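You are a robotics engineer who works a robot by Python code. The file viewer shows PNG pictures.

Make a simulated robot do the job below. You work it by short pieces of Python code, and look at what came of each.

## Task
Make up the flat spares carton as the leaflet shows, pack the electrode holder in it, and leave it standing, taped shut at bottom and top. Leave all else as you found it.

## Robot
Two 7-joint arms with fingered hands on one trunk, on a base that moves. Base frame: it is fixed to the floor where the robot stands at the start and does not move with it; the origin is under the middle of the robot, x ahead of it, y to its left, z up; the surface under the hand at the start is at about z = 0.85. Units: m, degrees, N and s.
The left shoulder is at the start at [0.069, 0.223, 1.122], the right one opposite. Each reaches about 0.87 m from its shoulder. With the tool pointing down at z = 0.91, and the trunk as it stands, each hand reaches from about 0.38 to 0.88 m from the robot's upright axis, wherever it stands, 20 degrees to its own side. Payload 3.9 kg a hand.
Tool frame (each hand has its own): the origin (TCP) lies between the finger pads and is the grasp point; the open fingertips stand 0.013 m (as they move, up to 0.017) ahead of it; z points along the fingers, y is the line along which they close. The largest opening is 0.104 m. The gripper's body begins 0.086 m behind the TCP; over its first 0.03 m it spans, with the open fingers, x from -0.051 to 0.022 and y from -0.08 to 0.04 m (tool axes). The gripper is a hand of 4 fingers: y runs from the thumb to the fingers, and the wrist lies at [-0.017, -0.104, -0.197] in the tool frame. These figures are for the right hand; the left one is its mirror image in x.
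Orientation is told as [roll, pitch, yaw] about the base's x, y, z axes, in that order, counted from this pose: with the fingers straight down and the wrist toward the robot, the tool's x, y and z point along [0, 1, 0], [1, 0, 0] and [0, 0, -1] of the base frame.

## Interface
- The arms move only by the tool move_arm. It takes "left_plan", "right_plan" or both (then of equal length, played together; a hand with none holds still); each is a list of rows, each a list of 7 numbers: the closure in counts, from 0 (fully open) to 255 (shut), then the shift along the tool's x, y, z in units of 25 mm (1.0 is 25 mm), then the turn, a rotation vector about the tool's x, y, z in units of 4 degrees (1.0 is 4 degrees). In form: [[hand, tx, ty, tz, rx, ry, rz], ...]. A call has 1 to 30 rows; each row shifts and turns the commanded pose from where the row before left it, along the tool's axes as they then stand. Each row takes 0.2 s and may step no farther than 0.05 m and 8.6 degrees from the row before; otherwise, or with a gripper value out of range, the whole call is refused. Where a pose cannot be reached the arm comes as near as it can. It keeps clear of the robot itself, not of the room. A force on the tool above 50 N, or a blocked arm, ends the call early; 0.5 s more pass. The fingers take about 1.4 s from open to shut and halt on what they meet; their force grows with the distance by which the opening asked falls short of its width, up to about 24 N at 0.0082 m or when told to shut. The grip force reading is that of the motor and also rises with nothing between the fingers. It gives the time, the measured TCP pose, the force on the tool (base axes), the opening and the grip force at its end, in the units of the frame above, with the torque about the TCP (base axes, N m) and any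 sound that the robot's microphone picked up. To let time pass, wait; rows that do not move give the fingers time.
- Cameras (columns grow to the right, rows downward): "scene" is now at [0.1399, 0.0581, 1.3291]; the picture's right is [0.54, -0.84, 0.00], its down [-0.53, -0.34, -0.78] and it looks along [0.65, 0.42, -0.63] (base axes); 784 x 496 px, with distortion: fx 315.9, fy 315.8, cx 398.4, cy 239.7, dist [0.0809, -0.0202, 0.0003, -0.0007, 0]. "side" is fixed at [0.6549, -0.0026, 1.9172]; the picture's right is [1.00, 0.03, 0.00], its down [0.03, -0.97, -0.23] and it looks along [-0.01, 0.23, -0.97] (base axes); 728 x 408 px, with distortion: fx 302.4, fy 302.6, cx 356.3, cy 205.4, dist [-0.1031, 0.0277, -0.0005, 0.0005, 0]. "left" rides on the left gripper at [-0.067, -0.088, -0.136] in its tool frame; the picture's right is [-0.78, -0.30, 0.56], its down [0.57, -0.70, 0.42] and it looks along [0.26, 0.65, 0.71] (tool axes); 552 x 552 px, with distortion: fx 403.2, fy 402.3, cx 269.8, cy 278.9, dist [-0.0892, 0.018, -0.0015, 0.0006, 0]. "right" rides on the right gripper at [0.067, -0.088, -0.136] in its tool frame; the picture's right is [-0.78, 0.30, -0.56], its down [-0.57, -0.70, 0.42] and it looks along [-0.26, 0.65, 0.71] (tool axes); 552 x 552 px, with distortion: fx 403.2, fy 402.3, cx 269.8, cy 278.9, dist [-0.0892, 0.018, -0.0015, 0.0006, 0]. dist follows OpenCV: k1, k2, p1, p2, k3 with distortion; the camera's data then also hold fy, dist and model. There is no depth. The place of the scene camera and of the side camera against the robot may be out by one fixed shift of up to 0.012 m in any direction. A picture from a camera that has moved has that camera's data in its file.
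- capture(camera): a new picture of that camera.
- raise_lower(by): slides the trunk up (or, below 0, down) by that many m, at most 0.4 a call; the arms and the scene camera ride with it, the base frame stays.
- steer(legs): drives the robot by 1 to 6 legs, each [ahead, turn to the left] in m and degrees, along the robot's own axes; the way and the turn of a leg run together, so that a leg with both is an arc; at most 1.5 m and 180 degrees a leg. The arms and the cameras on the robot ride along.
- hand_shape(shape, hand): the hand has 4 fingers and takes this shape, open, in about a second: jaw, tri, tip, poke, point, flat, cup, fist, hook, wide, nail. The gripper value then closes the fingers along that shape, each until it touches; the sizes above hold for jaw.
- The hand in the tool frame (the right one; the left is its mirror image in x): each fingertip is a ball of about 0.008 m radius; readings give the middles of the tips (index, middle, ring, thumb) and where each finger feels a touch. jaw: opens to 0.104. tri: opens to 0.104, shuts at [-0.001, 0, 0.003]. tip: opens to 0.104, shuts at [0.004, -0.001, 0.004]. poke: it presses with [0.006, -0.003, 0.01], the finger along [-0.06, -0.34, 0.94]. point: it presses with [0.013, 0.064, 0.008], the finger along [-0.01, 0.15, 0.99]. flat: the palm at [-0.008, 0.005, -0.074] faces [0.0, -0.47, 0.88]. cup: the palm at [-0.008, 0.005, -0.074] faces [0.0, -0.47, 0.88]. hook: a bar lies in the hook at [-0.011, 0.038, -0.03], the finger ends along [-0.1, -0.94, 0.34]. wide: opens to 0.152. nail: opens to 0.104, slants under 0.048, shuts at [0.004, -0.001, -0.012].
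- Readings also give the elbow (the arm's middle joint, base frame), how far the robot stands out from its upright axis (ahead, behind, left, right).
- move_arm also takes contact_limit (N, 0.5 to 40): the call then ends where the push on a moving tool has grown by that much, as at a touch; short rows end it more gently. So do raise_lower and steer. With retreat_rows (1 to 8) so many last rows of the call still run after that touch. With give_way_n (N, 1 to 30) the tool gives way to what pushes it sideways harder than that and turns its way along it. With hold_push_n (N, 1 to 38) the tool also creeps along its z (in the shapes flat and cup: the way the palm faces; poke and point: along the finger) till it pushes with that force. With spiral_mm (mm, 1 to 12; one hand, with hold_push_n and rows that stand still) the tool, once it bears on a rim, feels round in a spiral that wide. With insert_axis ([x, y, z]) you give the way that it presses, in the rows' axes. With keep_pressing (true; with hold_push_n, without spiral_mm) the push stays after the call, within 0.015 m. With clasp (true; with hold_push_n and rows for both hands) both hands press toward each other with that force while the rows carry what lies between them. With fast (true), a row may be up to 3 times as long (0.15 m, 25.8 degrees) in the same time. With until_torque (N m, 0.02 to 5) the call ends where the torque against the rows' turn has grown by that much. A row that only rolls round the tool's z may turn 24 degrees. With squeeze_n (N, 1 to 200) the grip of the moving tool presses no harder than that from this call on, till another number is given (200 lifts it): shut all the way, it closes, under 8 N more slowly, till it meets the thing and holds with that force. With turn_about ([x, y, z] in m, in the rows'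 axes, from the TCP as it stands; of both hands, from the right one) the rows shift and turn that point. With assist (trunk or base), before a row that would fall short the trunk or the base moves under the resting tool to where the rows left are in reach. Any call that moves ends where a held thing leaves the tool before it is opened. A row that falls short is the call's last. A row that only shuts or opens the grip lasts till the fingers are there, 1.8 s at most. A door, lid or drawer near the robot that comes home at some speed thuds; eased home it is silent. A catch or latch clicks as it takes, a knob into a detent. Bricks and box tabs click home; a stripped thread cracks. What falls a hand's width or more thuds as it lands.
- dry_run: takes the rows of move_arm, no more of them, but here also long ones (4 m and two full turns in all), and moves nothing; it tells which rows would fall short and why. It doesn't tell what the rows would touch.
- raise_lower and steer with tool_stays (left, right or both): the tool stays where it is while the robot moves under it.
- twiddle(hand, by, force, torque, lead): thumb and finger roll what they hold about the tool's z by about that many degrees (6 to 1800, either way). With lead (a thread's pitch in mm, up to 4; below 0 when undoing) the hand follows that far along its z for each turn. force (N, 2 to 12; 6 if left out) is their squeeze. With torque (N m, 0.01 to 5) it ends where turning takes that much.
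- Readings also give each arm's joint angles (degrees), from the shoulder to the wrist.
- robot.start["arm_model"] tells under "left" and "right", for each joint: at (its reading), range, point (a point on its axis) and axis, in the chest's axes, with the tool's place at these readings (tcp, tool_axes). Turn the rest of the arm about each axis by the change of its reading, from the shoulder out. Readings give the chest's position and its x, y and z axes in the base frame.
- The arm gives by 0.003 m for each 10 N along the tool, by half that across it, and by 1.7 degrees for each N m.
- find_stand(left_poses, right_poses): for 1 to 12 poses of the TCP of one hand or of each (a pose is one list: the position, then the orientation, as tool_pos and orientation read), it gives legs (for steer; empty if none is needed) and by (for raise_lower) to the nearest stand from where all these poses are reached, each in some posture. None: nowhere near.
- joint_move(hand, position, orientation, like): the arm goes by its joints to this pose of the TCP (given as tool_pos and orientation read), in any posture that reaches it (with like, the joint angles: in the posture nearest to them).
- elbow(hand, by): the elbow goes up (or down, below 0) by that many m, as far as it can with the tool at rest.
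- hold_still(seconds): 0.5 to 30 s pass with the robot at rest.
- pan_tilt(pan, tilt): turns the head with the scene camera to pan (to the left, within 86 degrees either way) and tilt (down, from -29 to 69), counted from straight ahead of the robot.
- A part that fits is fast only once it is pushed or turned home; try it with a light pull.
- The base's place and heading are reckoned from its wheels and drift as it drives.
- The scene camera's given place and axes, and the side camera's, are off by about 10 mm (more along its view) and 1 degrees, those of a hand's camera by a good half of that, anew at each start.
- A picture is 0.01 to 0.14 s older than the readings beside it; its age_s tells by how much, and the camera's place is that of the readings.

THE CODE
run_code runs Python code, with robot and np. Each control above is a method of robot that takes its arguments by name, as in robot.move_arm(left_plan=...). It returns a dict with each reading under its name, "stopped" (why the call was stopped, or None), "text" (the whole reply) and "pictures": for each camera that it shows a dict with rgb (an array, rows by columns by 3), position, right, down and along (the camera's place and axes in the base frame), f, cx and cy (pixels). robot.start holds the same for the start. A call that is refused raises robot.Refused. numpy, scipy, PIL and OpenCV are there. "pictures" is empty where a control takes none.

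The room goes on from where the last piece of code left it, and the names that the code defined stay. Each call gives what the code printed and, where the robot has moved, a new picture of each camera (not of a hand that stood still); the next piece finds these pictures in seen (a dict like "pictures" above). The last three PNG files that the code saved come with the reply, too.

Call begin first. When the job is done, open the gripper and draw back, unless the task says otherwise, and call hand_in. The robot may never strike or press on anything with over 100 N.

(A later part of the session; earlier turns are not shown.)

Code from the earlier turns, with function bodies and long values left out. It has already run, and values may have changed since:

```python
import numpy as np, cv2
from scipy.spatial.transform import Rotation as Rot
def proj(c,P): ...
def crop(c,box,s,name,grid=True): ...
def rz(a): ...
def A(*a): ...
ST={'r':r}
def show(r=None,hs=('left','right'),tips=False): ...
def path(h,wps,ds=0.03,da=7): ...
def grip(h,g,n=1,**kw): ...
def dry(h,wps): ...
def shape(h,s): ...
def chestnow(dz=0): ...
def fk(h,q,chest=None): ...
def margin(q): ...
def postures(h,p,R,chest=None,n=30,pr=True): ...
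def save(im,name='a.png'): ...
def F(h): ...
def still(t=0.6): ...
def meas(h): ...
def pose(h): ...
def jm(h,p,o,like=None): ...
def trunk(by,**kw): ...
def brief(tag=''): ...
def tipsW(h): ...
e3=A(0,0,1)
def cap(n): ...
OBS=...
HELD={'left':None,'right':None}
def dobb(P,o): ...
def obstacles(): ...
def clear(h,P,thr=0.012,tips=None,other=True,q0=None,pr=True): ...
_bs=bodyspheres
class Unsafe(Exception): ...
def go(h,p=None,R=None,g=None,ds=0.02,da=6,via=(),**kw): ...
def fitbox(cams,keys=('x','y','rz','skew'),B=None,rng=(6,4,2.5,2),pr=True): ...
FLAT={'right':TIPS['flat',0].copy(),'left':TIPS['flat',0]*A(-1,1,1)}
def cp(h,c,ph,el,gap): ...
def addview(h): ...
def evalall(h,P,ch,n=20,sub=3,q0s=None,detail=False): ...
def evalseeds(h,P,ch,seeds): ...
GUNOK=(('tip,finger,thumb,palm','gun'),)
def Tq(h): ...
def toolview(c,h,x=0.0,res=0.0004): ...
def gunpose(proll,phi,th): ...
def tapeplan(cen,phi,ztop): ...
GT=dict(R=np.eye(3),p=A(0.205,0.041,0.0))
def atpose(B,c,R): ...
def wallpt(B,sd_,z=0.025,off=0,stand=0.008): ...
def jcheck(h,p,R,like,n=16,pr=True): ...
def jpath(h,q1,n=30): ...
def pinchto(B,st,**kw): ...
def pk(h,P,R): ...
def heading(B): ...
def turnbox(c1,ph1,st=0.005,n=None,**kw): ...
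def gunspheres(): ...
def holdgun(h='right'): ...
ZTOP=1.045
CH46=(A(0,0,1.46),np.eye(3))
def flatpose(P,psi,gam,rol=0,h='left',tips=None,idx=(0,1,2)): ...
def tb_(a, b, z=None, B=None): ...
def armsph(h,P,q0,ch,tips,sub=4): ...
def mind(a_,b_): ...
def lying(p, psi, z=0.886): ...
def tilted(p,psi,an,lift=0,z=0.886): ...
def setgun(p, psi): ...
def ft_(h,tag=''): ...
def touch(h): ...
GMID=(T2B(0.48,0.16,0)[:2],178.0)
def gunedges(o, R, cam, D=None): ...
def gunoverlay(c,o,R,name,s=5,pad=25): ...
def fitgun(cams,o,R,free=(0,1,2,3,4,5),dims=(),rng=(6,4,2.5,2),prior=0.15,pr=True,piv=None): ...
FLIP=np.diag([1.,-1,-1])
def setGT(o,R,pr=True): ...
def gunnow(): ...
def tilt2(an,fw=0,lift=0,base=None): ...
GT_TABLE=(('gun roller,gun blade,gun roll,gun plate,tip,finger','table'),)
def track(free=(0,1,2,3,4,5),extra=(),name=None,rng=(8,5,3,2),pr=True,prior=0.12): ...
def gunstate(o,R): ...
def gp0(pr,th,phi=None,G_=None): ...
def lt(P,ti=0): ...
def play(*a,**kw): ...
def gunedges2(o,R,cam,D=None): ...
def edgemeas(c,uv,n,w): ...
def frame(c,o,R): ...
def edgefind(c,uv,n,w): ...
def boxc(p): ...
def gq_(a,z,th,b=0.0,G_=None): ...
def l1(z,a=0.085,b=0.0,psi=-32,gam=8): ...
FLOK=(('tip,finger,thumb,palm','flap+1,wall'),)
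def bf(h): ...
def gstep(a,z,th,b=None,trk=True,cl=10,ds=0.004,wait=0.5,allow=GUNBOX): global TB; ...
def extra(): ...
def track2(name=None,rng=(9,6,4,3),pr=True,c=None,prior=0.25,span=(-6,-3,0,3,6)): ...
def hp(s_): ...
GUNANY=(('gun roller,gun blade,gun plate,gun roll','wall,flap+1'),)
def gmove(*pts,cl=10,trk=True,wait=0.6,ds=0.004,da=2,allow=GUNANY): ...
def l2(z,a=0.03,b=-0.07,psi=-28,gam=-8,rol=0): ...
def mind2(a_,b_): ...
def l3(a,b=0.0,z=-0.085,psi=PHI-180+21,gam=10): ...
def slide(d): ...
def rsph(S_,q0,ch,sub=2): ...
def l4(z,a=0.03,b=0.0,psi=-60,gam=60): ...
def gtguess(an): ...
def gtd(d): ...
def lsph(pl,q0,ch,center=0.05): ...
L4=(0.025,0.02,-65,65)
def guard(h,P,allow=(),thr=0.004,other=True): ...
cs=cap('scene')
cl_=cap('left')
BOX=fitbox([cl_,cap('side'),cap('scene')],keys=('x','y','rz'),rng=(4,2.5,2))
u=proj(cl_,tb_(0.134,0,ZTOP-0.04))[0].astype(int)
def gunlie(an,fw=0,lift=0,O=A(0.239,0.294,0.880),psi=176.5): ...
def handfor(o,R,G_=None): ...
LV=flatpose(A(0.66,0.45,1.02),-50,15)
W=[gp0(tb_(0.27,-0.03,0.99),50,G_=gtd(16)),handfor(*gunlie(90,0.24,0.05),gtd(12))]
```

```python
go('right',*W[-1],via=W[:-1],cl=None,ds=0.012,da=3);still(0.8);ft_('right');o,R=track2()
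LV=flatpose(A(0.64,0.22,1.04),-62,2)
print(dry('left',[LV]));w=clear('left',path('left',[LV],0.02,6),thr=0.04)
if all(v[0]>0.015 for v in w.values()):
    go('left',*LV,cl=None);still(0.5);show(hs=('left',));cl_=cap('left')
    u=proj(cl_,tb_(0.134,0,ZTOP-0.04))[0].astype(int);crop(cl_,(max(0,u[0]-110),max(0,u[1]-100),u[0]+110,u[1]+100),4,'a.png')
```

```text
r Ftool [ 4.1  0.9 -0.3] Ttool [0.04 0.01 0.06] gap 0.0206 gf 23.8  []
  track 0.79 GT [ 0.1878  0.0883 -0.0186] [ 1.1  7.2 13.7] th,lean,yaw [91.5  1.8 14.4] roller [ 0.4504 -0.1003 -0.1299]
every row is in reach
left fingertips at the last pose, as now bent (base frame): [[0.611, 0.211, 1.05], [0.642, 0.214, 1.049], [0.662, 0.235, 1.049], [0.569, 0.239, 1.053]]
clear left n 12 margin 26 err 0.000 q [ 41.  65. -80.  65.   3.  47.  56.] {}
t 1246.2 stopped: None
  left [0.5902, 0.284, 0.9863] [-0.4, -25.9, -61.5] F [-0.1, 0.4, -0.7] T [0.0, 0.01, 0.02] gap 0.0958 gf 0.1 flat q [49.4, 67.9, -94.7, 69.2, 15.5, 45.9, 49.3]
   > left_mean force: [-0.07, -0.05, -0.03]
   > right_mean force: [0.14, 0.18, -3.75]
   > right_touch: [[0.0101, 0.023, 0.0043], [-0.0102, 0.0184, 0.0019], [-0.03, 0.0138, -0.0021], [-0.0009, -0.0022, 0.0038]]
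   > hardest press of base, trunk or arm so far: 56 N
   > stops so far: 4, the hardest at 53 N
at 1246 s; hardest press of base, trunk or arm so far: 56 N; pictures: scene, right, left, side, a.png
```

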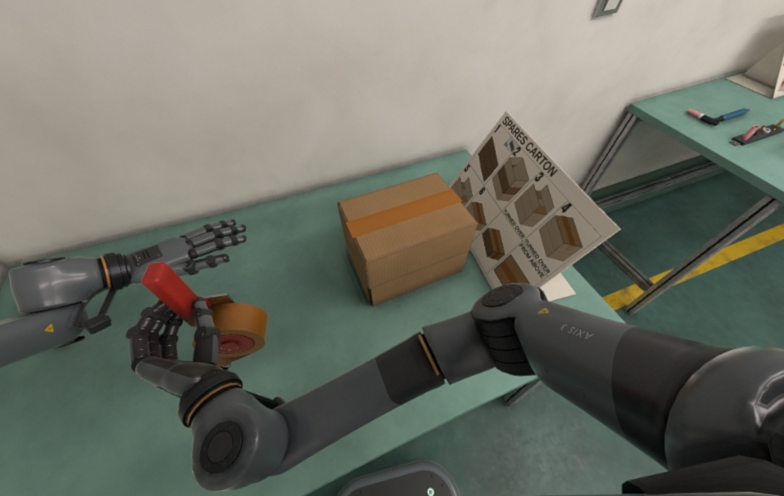

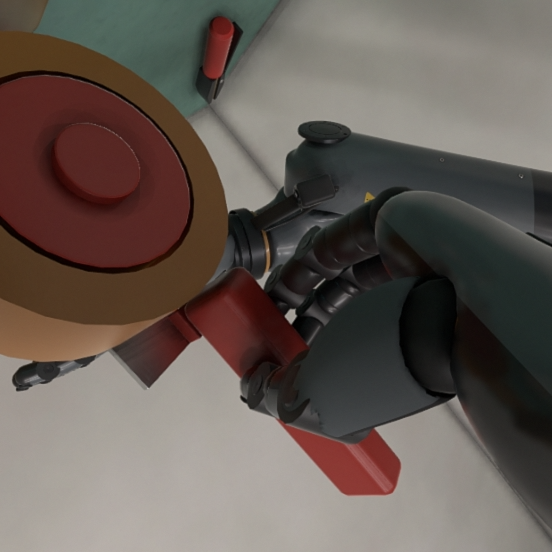

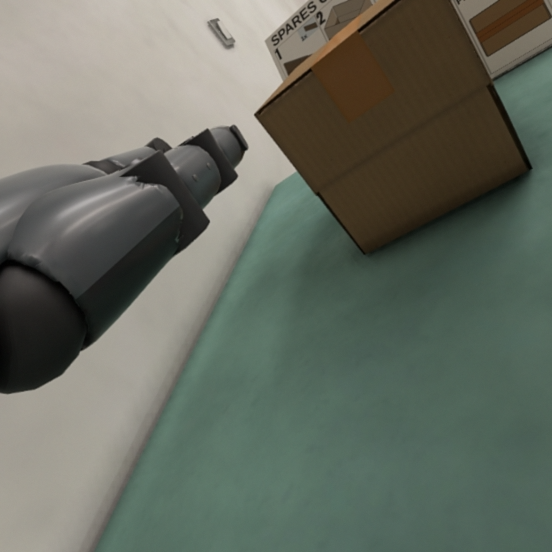

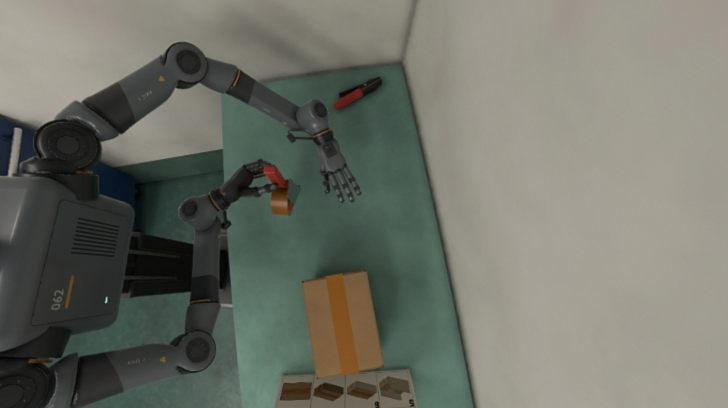

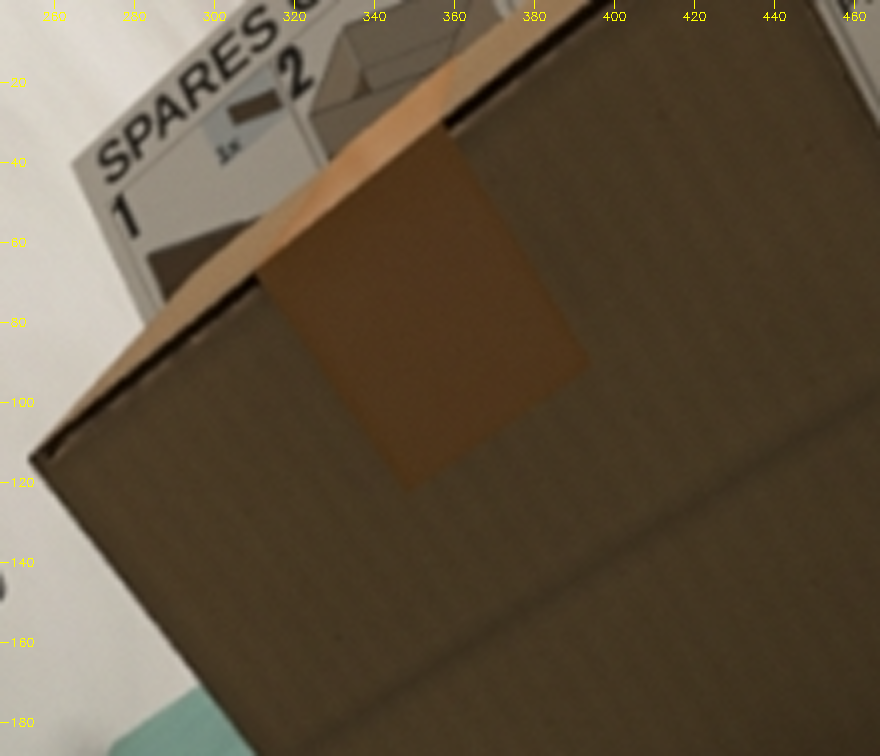

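```python
LP2=flatpose(A(0.62,0.50,1.06),-15,15)
print(dry('left',[LP2]));w=clear('left',path('left',[LP2],0.02,6),thr=0.03)
go('left',*LP2,cl=None)
def gtguess(an): return gtd(an)
for an,fw,lf in ((75,0.17,0.018),(62,0.12,0.005),(48,0.075,0.002),(32,0.035,0.001),(16,0.01,0.001)):
    go('right',*handfor(*gunlie(an,fw,lf)),allow=GT_TABLE,cl=7,ds=0.01,da=3);still(0.5);ft_('right',an);o,R=track2(pr=False)
    print('   tilt %.1f'%np.degrees(np.arcsin(-R[2,0])),'side %.1f'%np.degrees(np.arcsin(R[2,1])),np.round(o,4),np.round(np.degrees(Rot.from_matrix(GT['R']).as_rotvec()),1))
```

```text
every row is in reach
left fingertips at the last pose, as now bent (base frame): [[0.607, 0.473, 1.073], [0.624, 0.498, 1.069], [0.623, 0.527, 1.072], [0.559, 0.461, 1.085]]
clear left n 13 margin 50 err 0.000 q [ 21.  97. -67.  94.  38.  12.  49.] {}
75 r Ftool [4.  1.  0.8] Ttool [-0.01 -0.05  0.05] gap 0.02 gf 24.1  []
   tilt 77.6 side -0.1 [0.3792 0.2845 0.8852] [-0.7  4.4 13.7]
62 r Ftool [3.6 0.7 1.4] Ttool [-0.   -0.11  0.04] gap 0.0198 gf 24.2  []
   tilt 67.2 side 0.6 [0.3417 0.2792 0.8722] [-1.7 -0.8 12.7]
STOP: stopped in row 6 (right hand): the force on the tool changed by as much as was asked; the commanded pose now lies on the row's line, as far along as the tool got []
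!! right err 0.0151 7.7
48 r Ftool [0.7 0.2 1.1] Ttool [-0.08 -0.08  0.11] gap 0.0202 gf 23.7  []
   tilt 62.2 side -1.8 [0.3241 0.2809 0.8687] [-7.2 -7.9 11. ]
STOP: stopped in row 2 (right hand): the force on the tool changed by as much as was asked; the commanded pose now lies on the row's line, as far along as the tool got []
!! right err 0.0558 28.1
32 r Ftool [ 0.1 -0.3  1.4] Ttool [-0.05 -0.11  0.1 ] gap 0.0198 gf 24.1  []
   tilt 62.1 side -2.4 [0.3225 0.2832 0.869 ] [ -8.5 -10.8  10.9]
STOP: stopped in row 2 (right hand): the force on the tool changed by as much as was asked; the commanded pose now lies on the row's line, as far along as the tool got []
!! right err 0.1084 45.7
16 r Ftool [-0.7 -0.7  1.1] Ttool [-0.02 -0.08  0.12] gap 0.0195 gf 24.1  []
   tilt 62.0 side -2.8 [0.3233 0.2801 0.8698] [ -9.8 -11.9  10.3]
at 1261 s; hardest press of base, trunk or arm so far: 56 N; pictures: scene, right, left, side
```

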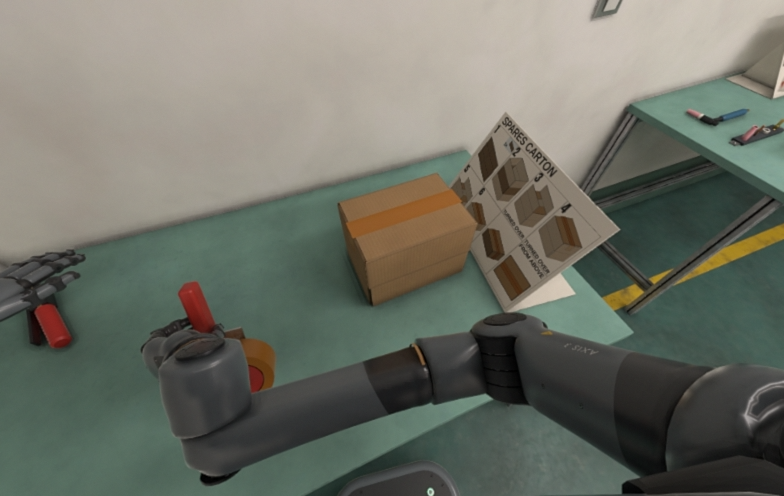

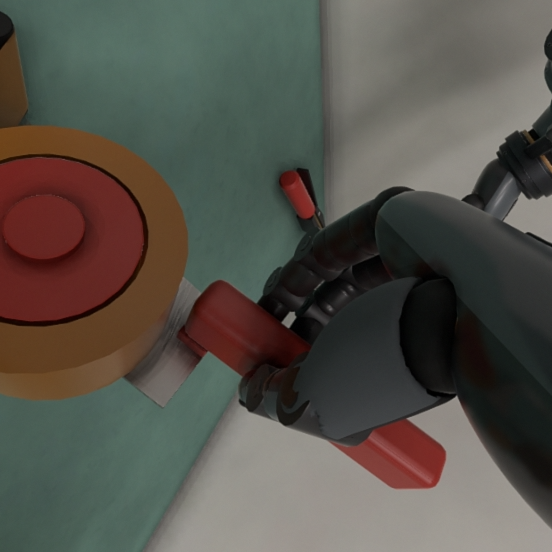

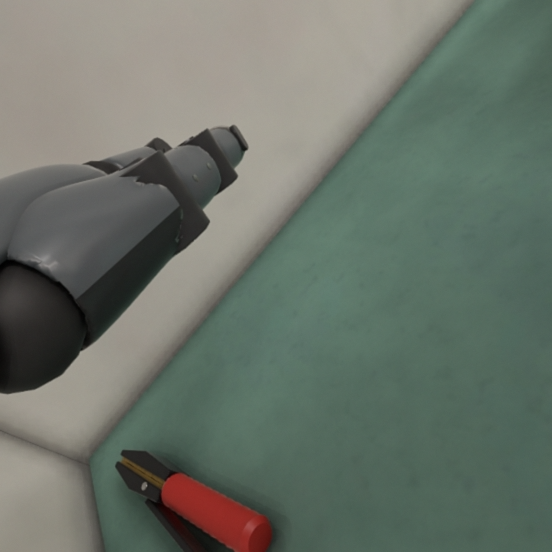

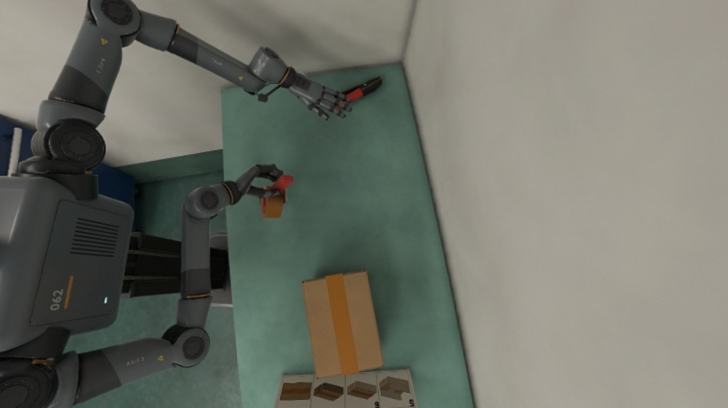

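```python
def must(r):
    if r['stopped']: raise Unsafe('stopped: '+r['stopped'])
    return r
def gunrep():
    o,R=track2(pr=False);print('   tilt %.1f'%np.degrees(np.arcsin(-R[2,0])),'side %.1f'%np.degrees(np.arcsin(R[2,1])),'psi %.1f'%np.degrees(np.arctan2(R[1,0],R[0,0])),np.round(o,4),np.round(np.degrees(Rot.from_matrix(GT['R']).as_rotvec()),1));return o,R
o,R=gunrep();piv=o+R@A(0.011,0,-0.028);print(piv)
O1=A(piv[0]+0.011,piv[1],0.880);fw0=0
def gtmix(u):   # in-hand pose turned part of the way back to square about the pinch axis
    rvv=np.degrees(Rot.from_matrix(GT['R']).as_rotvec());Q=Rot.from_rotvec(np.radians(A(-rvv[0]*u,-rvv[1]*u,0))).as_matrix();pv=A(0,0.009,0.002)
    return dict(p=pv+Q@(GT['p']-pv),R=Q@GT['R'])
for an,fw,u in ((54,0.0,0.3),(44,0.003,0.4),(32,0.03,0.4)):
    must(go('right',*handfor(*gunlie(an,fw,0.003,O=O1),gtmix(u)),allow=GT_TABLE,cl=7,ds=0.008,da=2.5));still(0.5);ft_('right',an);o,R=gunrep()
print(ST['r']['right_joint angles'])
```

```text
tilt 62.0 side -2.8 psi -179.6 [0.3232 0.2799 0.8698] [ -9.7 -11.8  10.3]
[0.3426 0.2829 0.847 ]
54 r Ftool [2.5 1.2 2.2] Ttool [-0.04 -0.07  0.03] gap 0.0194 gf 23.8  []
   tilt 58.4 side -2.1 psi 175.5 [0.3384 0.2852 0.8713] [ -9.3 -13.4  10.7]
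44 r Ftool [0.9 0.2 1.9] Ttool [-0.08 -0.03  0.06] gap 0.02 gf 24.1  []
   tilt 47.8 side -3.4 psi 176.6 [0.3433 0.2854 0.8746] [ -9.7 -12.8  10.1]
32 r Ftool [1.  0.1 1.8] Ttool [-0.13  0.02  0.03] gap 0.0197 gf 24.3  []
   tilt 35.1 side -4.2 psi 176.6 [0.3691 0.2823 0.8777] [-10.2 -11.3   9.3]
[54.3, -1.3, -68.6, 68.8, 37.9, -53.6, -23.0]
at 1269 s; hardest press of base, trunk or arm so far: 56 N; pictures: scene, right, side
```

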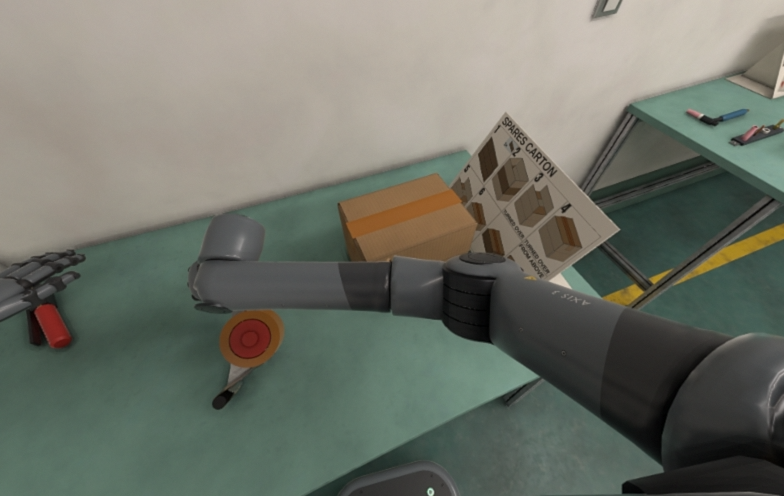

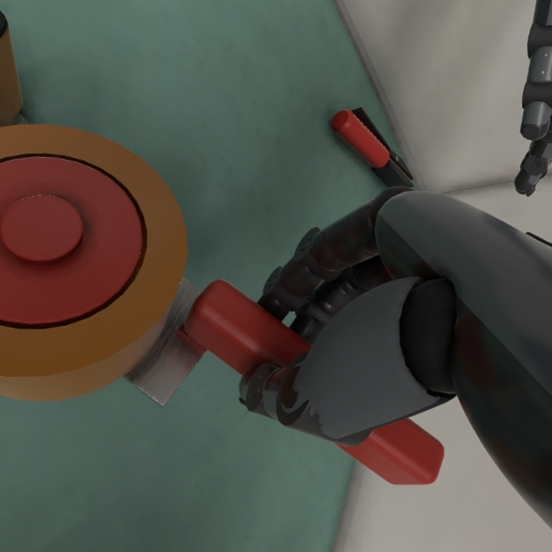

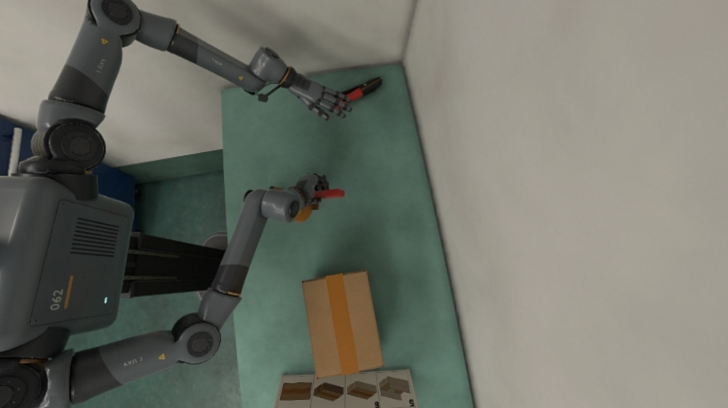

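```python
import inspect, time
gunrep()
```

```text
   tilt 35.1 side -4.2 psi 176.6 [0.3691 0.2822 0.8777] [-10.2 -11.3   9.3]
at 1269 s; hardest press of base, trunk or arm so far: 56 N; pictures: none, as the robot has not moved
```

```python
c=cap('scene');s=cap('side');r_=cap('right')
save(c['rgb'],'a.png');crop(s,(230,60,560,400),3,'b.png');save(r_['rgb'],'c.png')
```

```text
at 1269 s; hardest press of base, trunk or arm so far: 56 N; pictures: a.png, b.png, c.png
```

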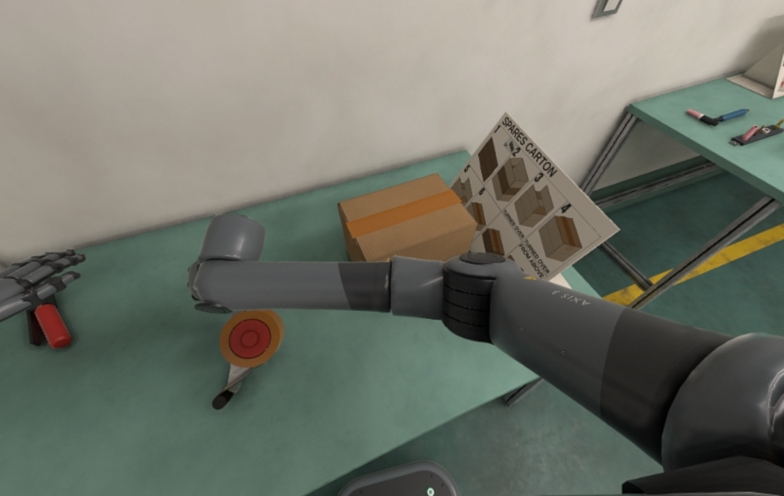

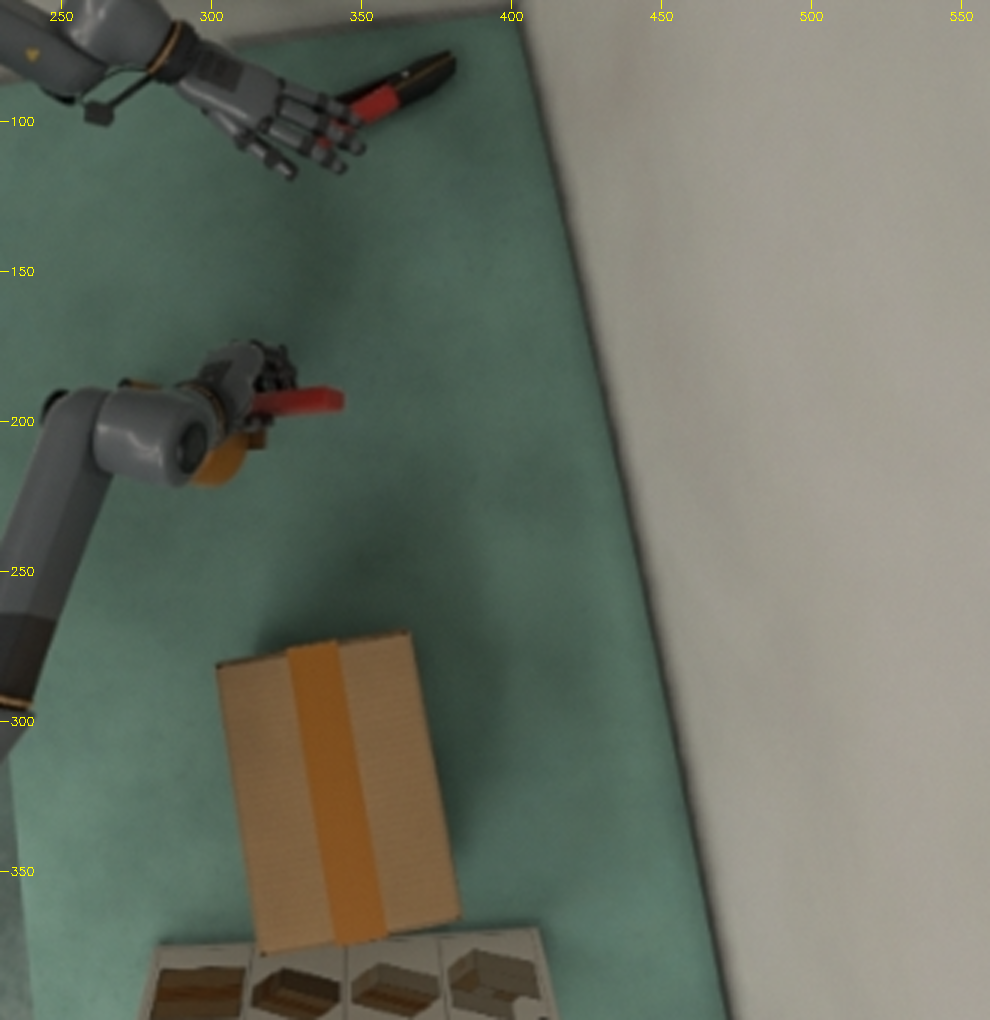

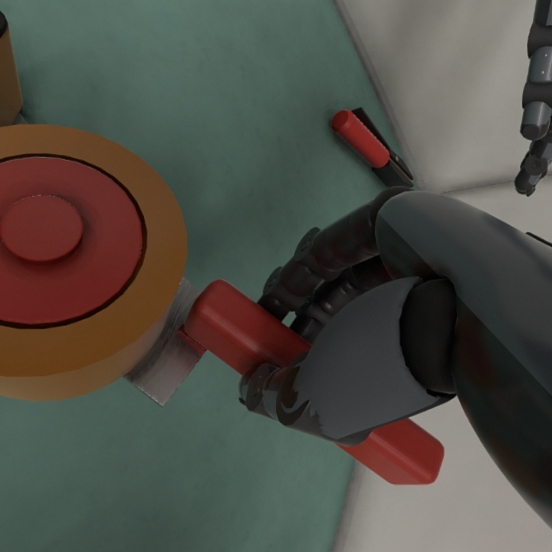

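```python
O1=A(0.354,0.283,0.88)
print(np.round(F('right'),1),np.round(Tq('right'),2))
for an,fw,u in ((31,0.005,0.0),(26,-0.025,0.1),(20,-0.06,0.2)):
    o,R=gunlie(an,fw,0.0005,O1,176.6)
    must(go('right',*handfor(o,R,gtmix(u)),allow=GT_TABLE,cl=7,ds=.008,da=2.5));still(0.5)
    print(an,np.round(F('right'),1),np.round(Tq('right'),2),np.round(ST['r']['right_joint angles']));gunrep()
```

```text
[-0.2 -0.2 -2. ] [0.13 0.03 0.02]
31 [ 1.4 -0.3 -1. ] [ 0.15 -0.02 -0.03] [ 59.  -2. -73.  67.  44. -57. -16.]
   tilt 32.4 side -0.9 psi 175.8 [0.3473 0.2874 0.8773] [-10.5 -12.7   9.8]
26 [ 1.5  0.2 -1.8] [ 0.15 -0.05 -0.11] [ 60.  -2. -75.  67.  50. -56. -17.]
   tilt 27.7 side -1.9 psi 176.0 [0.3199 0.2868 0.8793] [-11.1 -13.1  10.1]
20 [ 1.7 -0.3 -1.4] [ 0.19  0.   -0.07] [ 62.  -2. -79.  66.  60. -52. -17.]
   tilt 21.4 side -1.9 psi 177.4 [0.2861 0.2888 0.8801] [-10.8 -12.5   8.9]
at 1275 s; hardest press of base, trunk or arm so far: 56 N; pictures: scene, right, side
```

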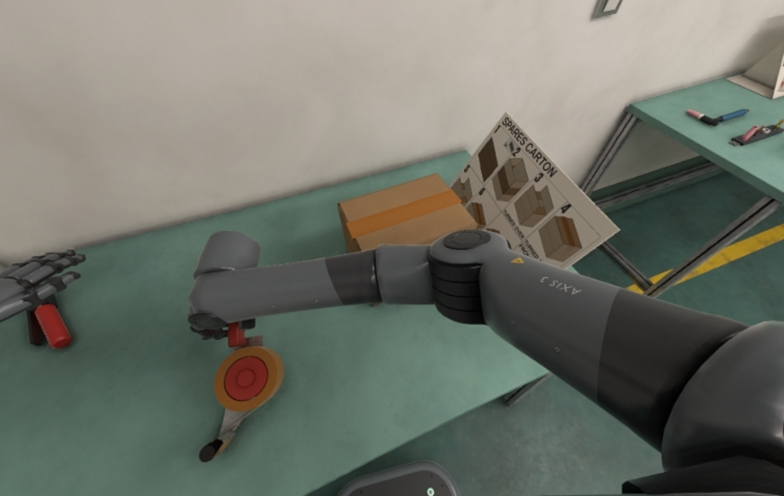

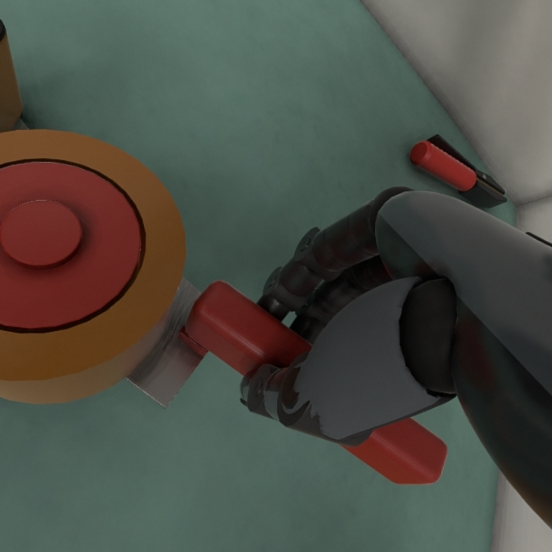

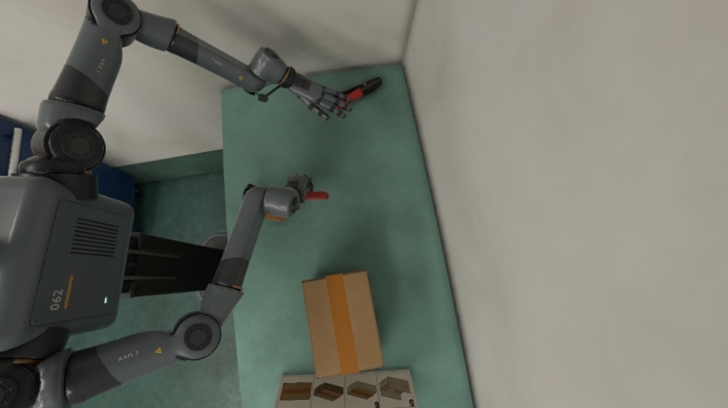

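```python
for an,fw,u in ((14,-0.09,0.25),(8,-0.11,0.3),(3.5,-0.115,0.3)):
    o,R=gunlie(an,fw,0.0005,O1,176.6)
    must(go('right',*handfor(o,R,gtmix(u)),allow=GT_TABLE,cl=7,ds=.008,da=2.5));still(0.5)
    print(an,np.round(F('right'),1),np.round(Tq('right'),2),np.round(ST['r']['right_joint angles']),np.round(meas('right')[0],4));gunrep()
print(np.round(tipsW('right'),3))
```

```text
14 [ 1.6  0.  -1.2] [ 0.18  0.04 -0.09] [ 58.  -2. -79.  65.  62. -51. -19.] [0.4542 0.2345 0.9338]
   tilt 14.7 side -3.4 psi 176.0 [0.2585 0.2883 0.8808] [-11.  -10.6   9.1]
8 [ 1.8 -0.1 -1.6] [ 0.17  0.15 -0.05] [ 61.  -4. -84.  60.  74. -46. -22.] [0.4416 0.2393 0.9121]
   tilt 8.3 side -3.8 psi 177.2 [0.2396 0.2887 0.8808] [-10.9  -8.6   8.1]
3.5 [ 0.9  0.3 -1.6] [ 0.12  0.1  -0.01] [ 63.  -7. -86.  52.  83. -44. -28.] [0.4405 0.2402 0.8964]
   tilt 4.0 side -3.5 psi 177.3 [0.2378 0.2889 0.8794] [-10.7  -7.2   7.1]
[[0.429 0.264 0.892]
 [0.449 0.264 0.89 ]
 [0.47  0.264 0.892]
 [0.442 0.231 0.896]]
at 1281 s; hardest press of base, trunk or arm so far: 56 N; pictures: scene, right, side
```

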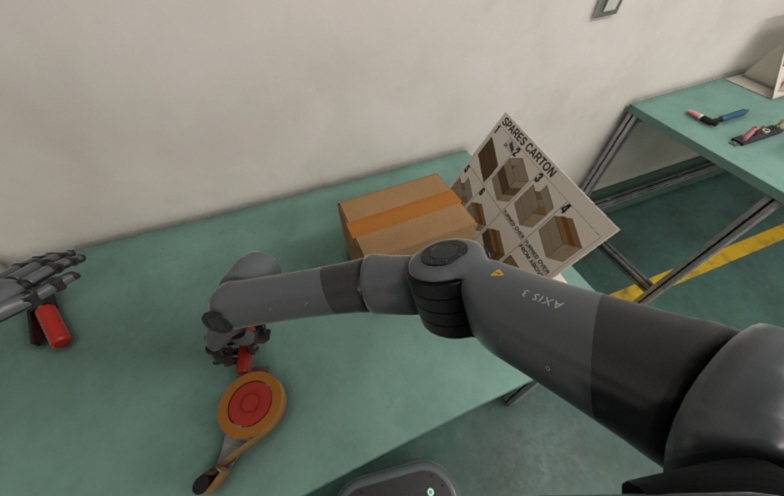

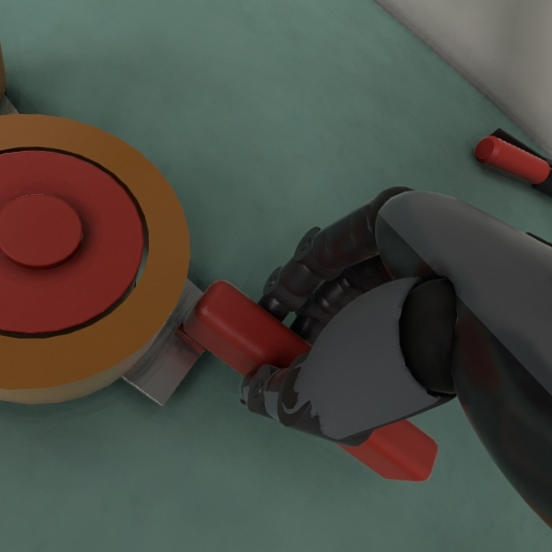

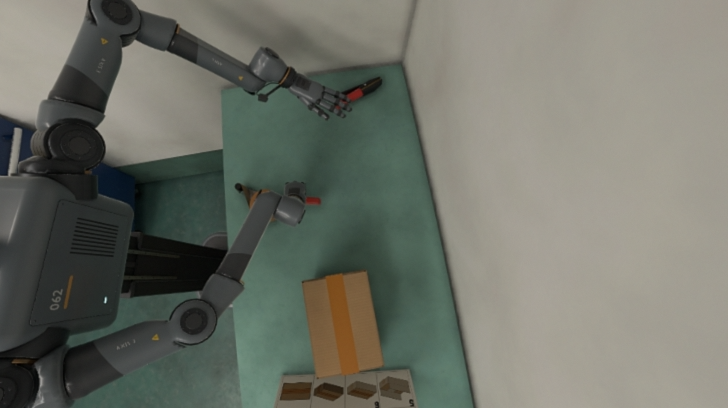

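```python
p,R=pose('right')
for k in range(5):
    p=p-e3*0.003
    must(go('right',p,R,allow=GT_TABLE,cl=7,ds=.003));still(0.5)
    f=F('right');print(np.round(p[2],4),np.round(f,1),np.round(Tq('right'),2))
    if f[2]>-0.2: break
gunrep()
print(GMID)
```

```text
0.8944 [ 0.6 -0.4 -1.4] [ 0.12  0.11 -0.02]
0.8914 [ 1.8 -0.3 -1. ] [ 0.09  0.14 -0.01]
0.8884 [ 1.9  0.1 -0.6] [ 0.08  0.11 -0.03]
0.8854 [ 0.8 -0.6  0.4] [0.09 0.13 0.01]
   tilt 0.2 side 0.1 psi 176.9 [0.2381 0.2899 0.8794] [-7.6 -3.2  7.5]
(array([0.4437, 0.2432]), 178.0)
at 1286 s; hardest press of base, trunk or arm so far: 56 N; pictures: scene, right, side
```

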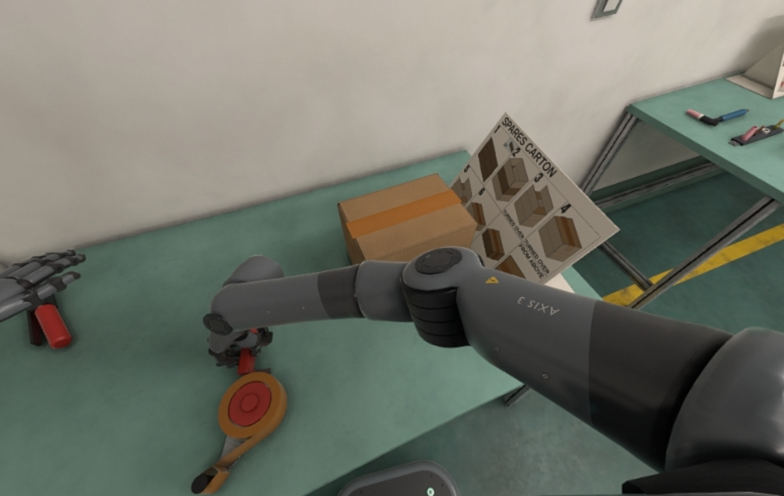

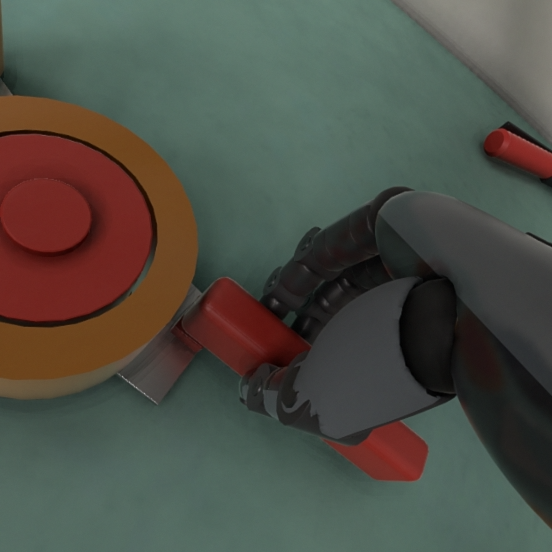

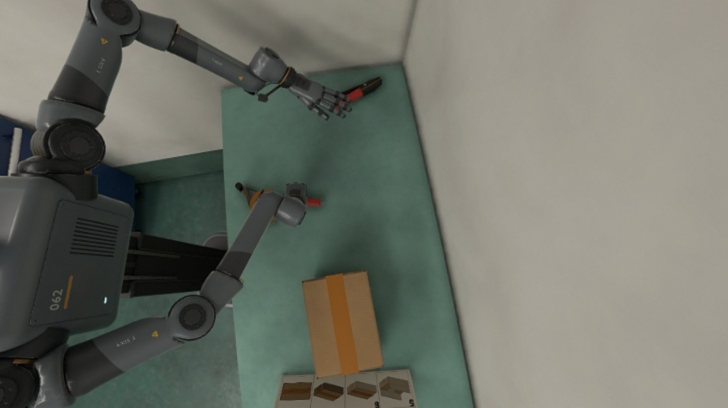

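```python
oG,RG=gunrep()
for g in (215,190,160,120,80):
    grip('right',g)
still(0.6);print(ST['r']['right_opening'] if 'right_opening' in ST['r'] else [k for k in ST['r']])
HELD['right']=None
psi=np.degrees(np.arctan2(RG[1,0],RG[0,0]));pg=(oG+rz(psi)@A(-0.205,0.041,0))[:2]
setgun(pg,psi);GNOW=(pg,psi);print(GNOW)
p,R=pose('right')
must(go('right',p+e3*0.09,R,allow=GUNANY if 'GUNANY' in globals() else GUNOK,cl=6,ds=.01));still(0.5);brief()
```

```text
tilt 0.2 side 0.0 psi 176.9 [0.238  0.2899 0.8795] [-7.6 -3.1  7.5]
['stopped', 'text', 'time_s', 'left_tool_pos', 'left_orientation', 'left_wrist_force', 'left_mean force', 'left_torque', 'left_finger_gap', 'left_gripper_force', 'left_shape', 'left_fingertips', 'left_joint angles', 'left_elbow', 'right_tool_pos', 'right_orientation', 'right_wrist_force', 'right_mean force', 'right_torque', 'right_finger_gap', 'right_gripper_force', 'right_shape', 'right_fingertips', 'right_joint angles', 'right_elbow', 'trunk travel left (down, up)', 'robot x, y, heading', 'stands out', 'chest position', 'chest axes', 'head pan, tilt', 'hardest press of base, trunk or arm so far', 'stops so far', 'pictures']
(array([0.4405, 0.2377]), np.float64(176.8628610224227))
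 l p[0.6098 0.4104 1.0279] F[ 0.1 -0.1  0.4] r p[0.4754 0.1559 0.9734] F[ 0.1 -0.  -0.1]
at 1296 s; hardest press of base, trunk or arm so far: 56 N; pictures: scene, right, side
```

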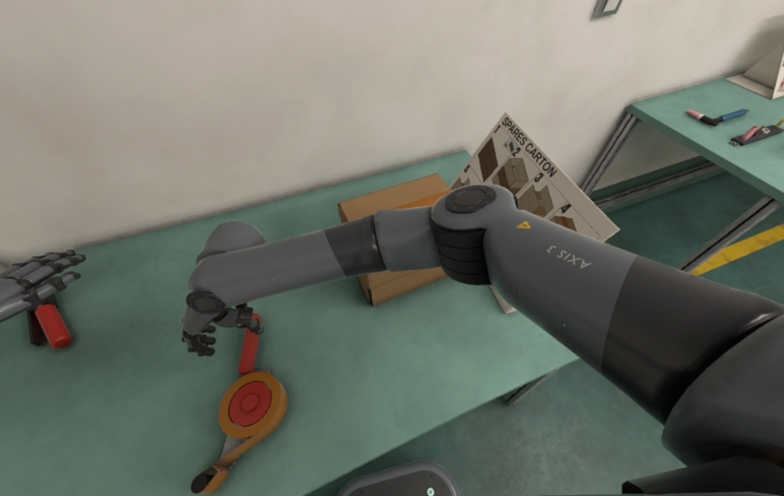

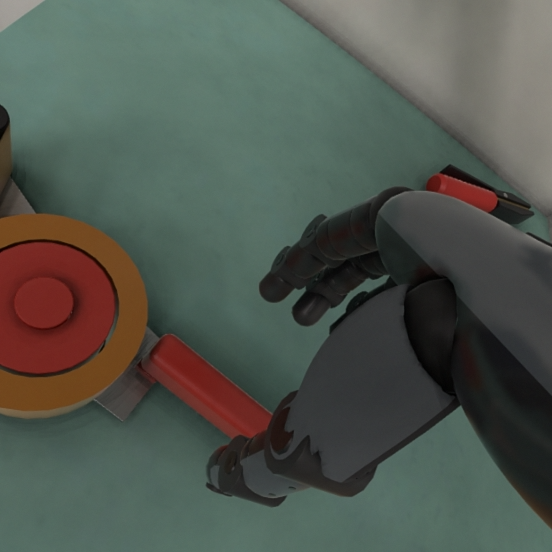

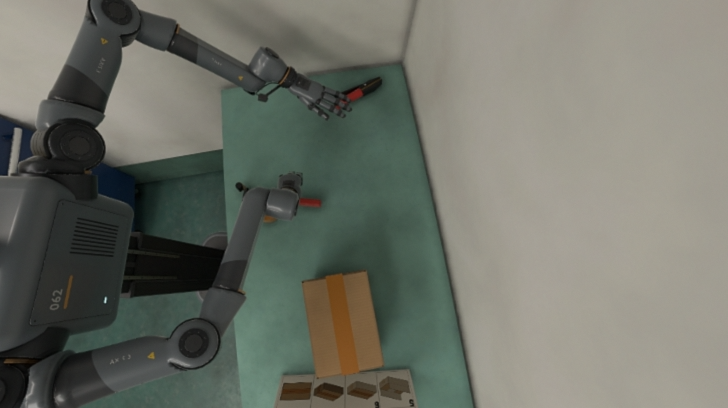

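```python
print(CH46, chestnow())
print(OBS['leaflet'])
for h in ('left','right'):
    print(h)
    postures(h,*cp(h,BOX['c'],heading(BOX),103,0.02),chest=CH46)
```

```text
(array([0.  , 0.  , 1.46]), array([[1., 0., 0.],
       [0., 1., 0.],
       [0., 0., 1.]])) (array([-0.0003,  0.0008,  1.389 ]), array([[ 1.    ,  0.    ,  0.0001],
       [ 0.    ,  1.    ,  0.0002],
       [-0.0001, -0.0002,  1.    ]]))
(array([ 0.6346, -0.3878,  0.985 ]), array([[ 0.055 ,  0.9936, -0.0987],
       [-0.4834,  0.113 ,  0.8681],
       [ 0.8737, -0.    ,  0.4865]]), array([0.1545, 0.22  , 0.004 ]))
left
   [ 56.  25. -63.  42. -77.  65. -63.] m40 elbow [0.34 0.28 1.33]
   [ 44.  16. -35.  66.  68. -78. 139.] m33 elbow [0.3  0.26 1.28]
   [ 65.  32. -76.  67. 107. -55. 140.] m32 elbow [0.35 0.3  1.37]
   [ 40.  -1. -10.  62.  41. -90. 129.] m22 elbow [0.28 0.19 1.25]
   [ 87. -23. 122.  43. -63. -78.  90.] m0 elbow [0.33 0.07 1.4 ]
   [  97.   10. -147.   48. -155.  -49.   99.] m0 elbow [0.38 0.17 1.48]
right
at 1296 s; hardest press of base, trunk or arm so far: 56 N; pictures: none, as the robot has not moved
```

```python
def clr(h,p,R,q,tips=None,ch=CH46):
    nm,S,r_=_bs(h,p,R,None,tips)
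    _,_,pts,axs=fk(h,q,ch);u=np.linspace(0,0.9,7)[:,None]
    S=np.vstack([S,pts[3]+(pts[5]-pts[3])*u,pts[5]+axs[5]*0.04,pts[5]-axs[5]*0.04]);r_=np.r_[r_,[0.06]+[0.047]*8];nm=nm+['forearm']*7+['wrist']*2
    w={}
    for k,o in obstacles().items():
        d=dobb(S,o)-r_
        if d.min()<0.03: w[k]=(round(float(d.min()),3),nm[d.argmin()])
    return w
for el in (40,55,70):
    for h in ('left','right'):
        p,R=cp(h,BOX['c'],heading(BOX),el,0.02)
        o=postures(h,p,R,chest=CH46,pr=False)
        print(el,h,[(np.round(q).astype(int).tolist(),int(margin(q))) for q,_ in o[:3]], clr(h,p,R,o[0][0],FLAT[h]) if o else None)
```

```text
40 left [([58, 39, -109, 95, -24, -47, -128], 37), ([-8, -4, -33, 94, -14, -34, 122], 19), ([-9, -7, -13, 94, -164, 34, -96], 0)] {'wall a+': (0.019, 'tip')}
40 right [([8, 35, -7, 84, 84, -53, 50], 58), ([16, 56, -32, 84, 111, -35, 47], 52), ([55, 68, -108, 82, 46, 28, 141], 31)] {'leaflet': (-0.019, 'wrist'), 'wall a-': (0.019, 'tip')}
55 left [([70, 42, -114, 98, -5, -34, -126], 32), ([2, 0, -32, 98, 2, -54, 124], 22), ([35, 38, -57, 94, -151, 41, -23], 13)] {'wall a+': (0.019, 'tip')}
55 right [([17, 42, -17, 81, 82, -60, 69], 54), ([20, 44, -21, 58, -81, 58, -136], 35), ([19, 12, 16, 79, 50, -84, 57], 31)] {'leaflet': (0.012, 'wrist'), 'wall a-': (0.019, 'tip')}
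70 left [([50, 41, -69, 83, -117, 38, -31], 46), ([76, 42, -102, 82, -105, 20, -16], 44), ([13, 2, -27, 95, 17, -69, 128], 24)] {'wall a+': (0.019, 'tip'), 'flap+1 a+': (0.029, 'tip')}
70 right [([31, 45, -28, 71, 86, -70, 79], 45), ([36, 47, -38, 47, -78, 66, -125], 44), ([53, 58, -84, 52, -36, 52, -133], 38)] {'wall a-': (0.019, 'tip'), 'flap+1 a-': (0.028, 'tip')}
at 1296 s; hardest press of base, trunk or arm so far: 56 N; pictures: none, as the robot has not moved
```

```python
trunk(1.46-chestnow()[0][2]);print(chestnow()[0])
p,R=pose('right')
must(go('right',A(0.46,0.10,1.17),R,ds=.025));shape('right','flat');still(0.5);show()
PRE={}
for h,like in (('left',[50,41,-69,83,-117,38,-31]),('right',[36,47,-38,47,-78,66,-125])):
    p,R=cp(h,BOX['c']+e3*0.16,heading(BOX),70,0.03);PRE[h]=(p,R,like)
    jcheck(h,p,R,like)
```

```text
[0.0003 0.0002 1.4619]
t 1307.3 stopped: None
  left [0.5262, 0.5124, 1.099] [-0.1, -12.9, -15.0] F [0.2, -0.3, 0.0] T [0.03, 0.02, 0.0] gap 0.0958 gf 0.1 flat q [28.2, 98.5, -75.4, 95.1, 42.5, 13.0, 46.4]
  right [0.4591, 0.1019, 1.169] [3.3, 7.4, 94.6] F [-0.7, -0.2, -0.3] T [0.01, 0.01, -0.01] gap 0.0 gf 0.0 flat q [76.7, 36.1, -78.6, 104.6, 91.1, -54.5, -13.4]
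   > left_mean force: [-0.64, -0.33, 0.2]
   > right_mean force: [0.3, -0.06, 0.33]
   > hardest press of base, trunk or arm so far: 56 N
   > stops so far: 4, the hardest at 53 N
jcheck left q1 [  63.   54.  -65.   99. -106.   51.  -26.] m45 e0.0000 {'other': (-0.056, 'flange', np.float64(1.0))}
jcheck right q1 [  43.   62.  -38.   63.  -72.   75. -110.] m40 e0.0000 {}
at 1307 s; hardest press of base, trunk or arm so far: 56 N; pictures: scene, right, left, side
```

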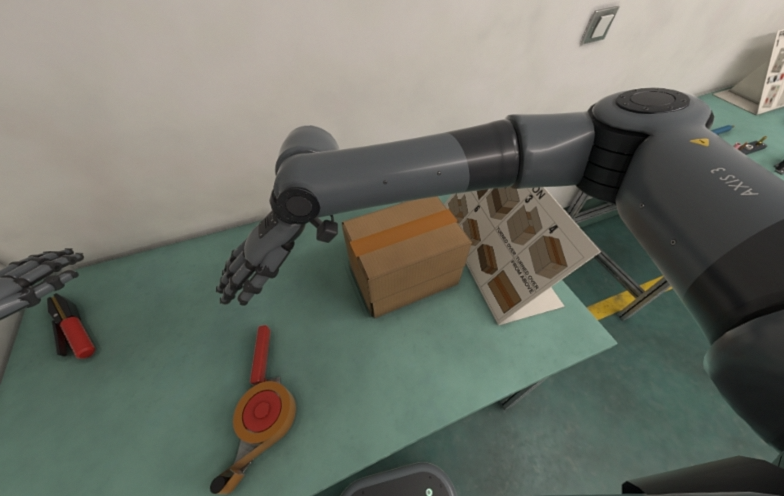

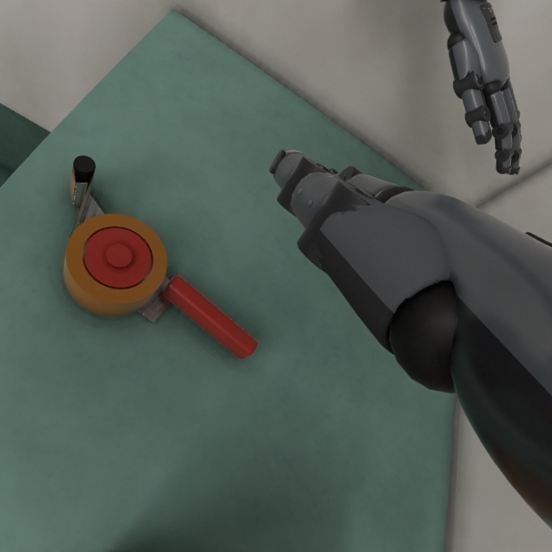

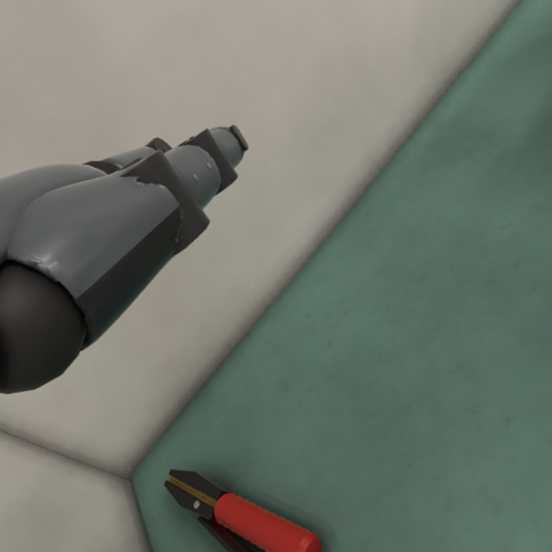

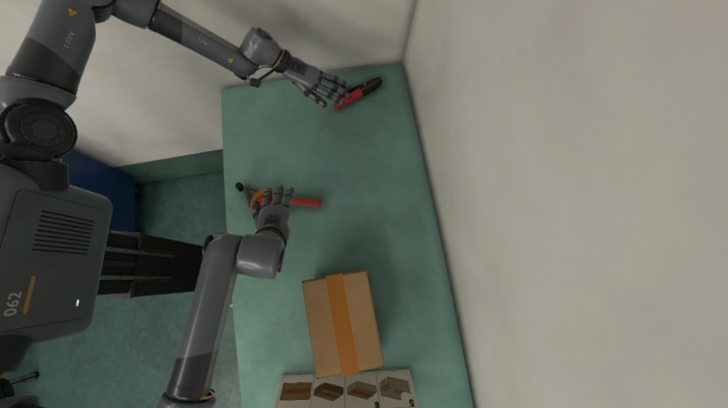

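```python
p,R=pose('right');must(go('right',A(0.50,0.04,1.24),R,ds=.025))
p,R=cp('right',BOX['c']+e3*0.22,heading(BOX),70,0.03)
q1,m=jcheck('right',p,R,PRE['right'][2]);assert m>0.06
must(jm('right',p,R,q1));show(hs=('right',))
p,R=cp('left',BOX['c']+e3*0.16,heading(BOX),70,0.06)
q1,m=jcheck('left',p,R,PRE['left'][2])
```

```text
jcheck right q1 [  47.   66.  -38.   66.  -70.   79. -106.] m36 e0.0000 {}
t 1316.1 stopped: None
  right [0.6295, -0.2518, 1.2947] [43.7, 60.5, -38.3] F [0.8, 0.6, -0.1] T [-0.01, -0.01, -0.02] gap 0.0 gf 0.0 flat q [47.5, 66.4, -38.0, 66.0, -69.9, 79.2, -105.5]
   > hardest press of base, trunk or arm so far: 56 N
   > stops so far: 4, the hardest at 53 N
jcheck left q1 [  61.   60.  -63.  102. -103.   50.  -29.] m42 e0.0000 {}
at 1316 s; hardest press of base, trunk or arm so far: 56 N; pictures: scene, right, side
```

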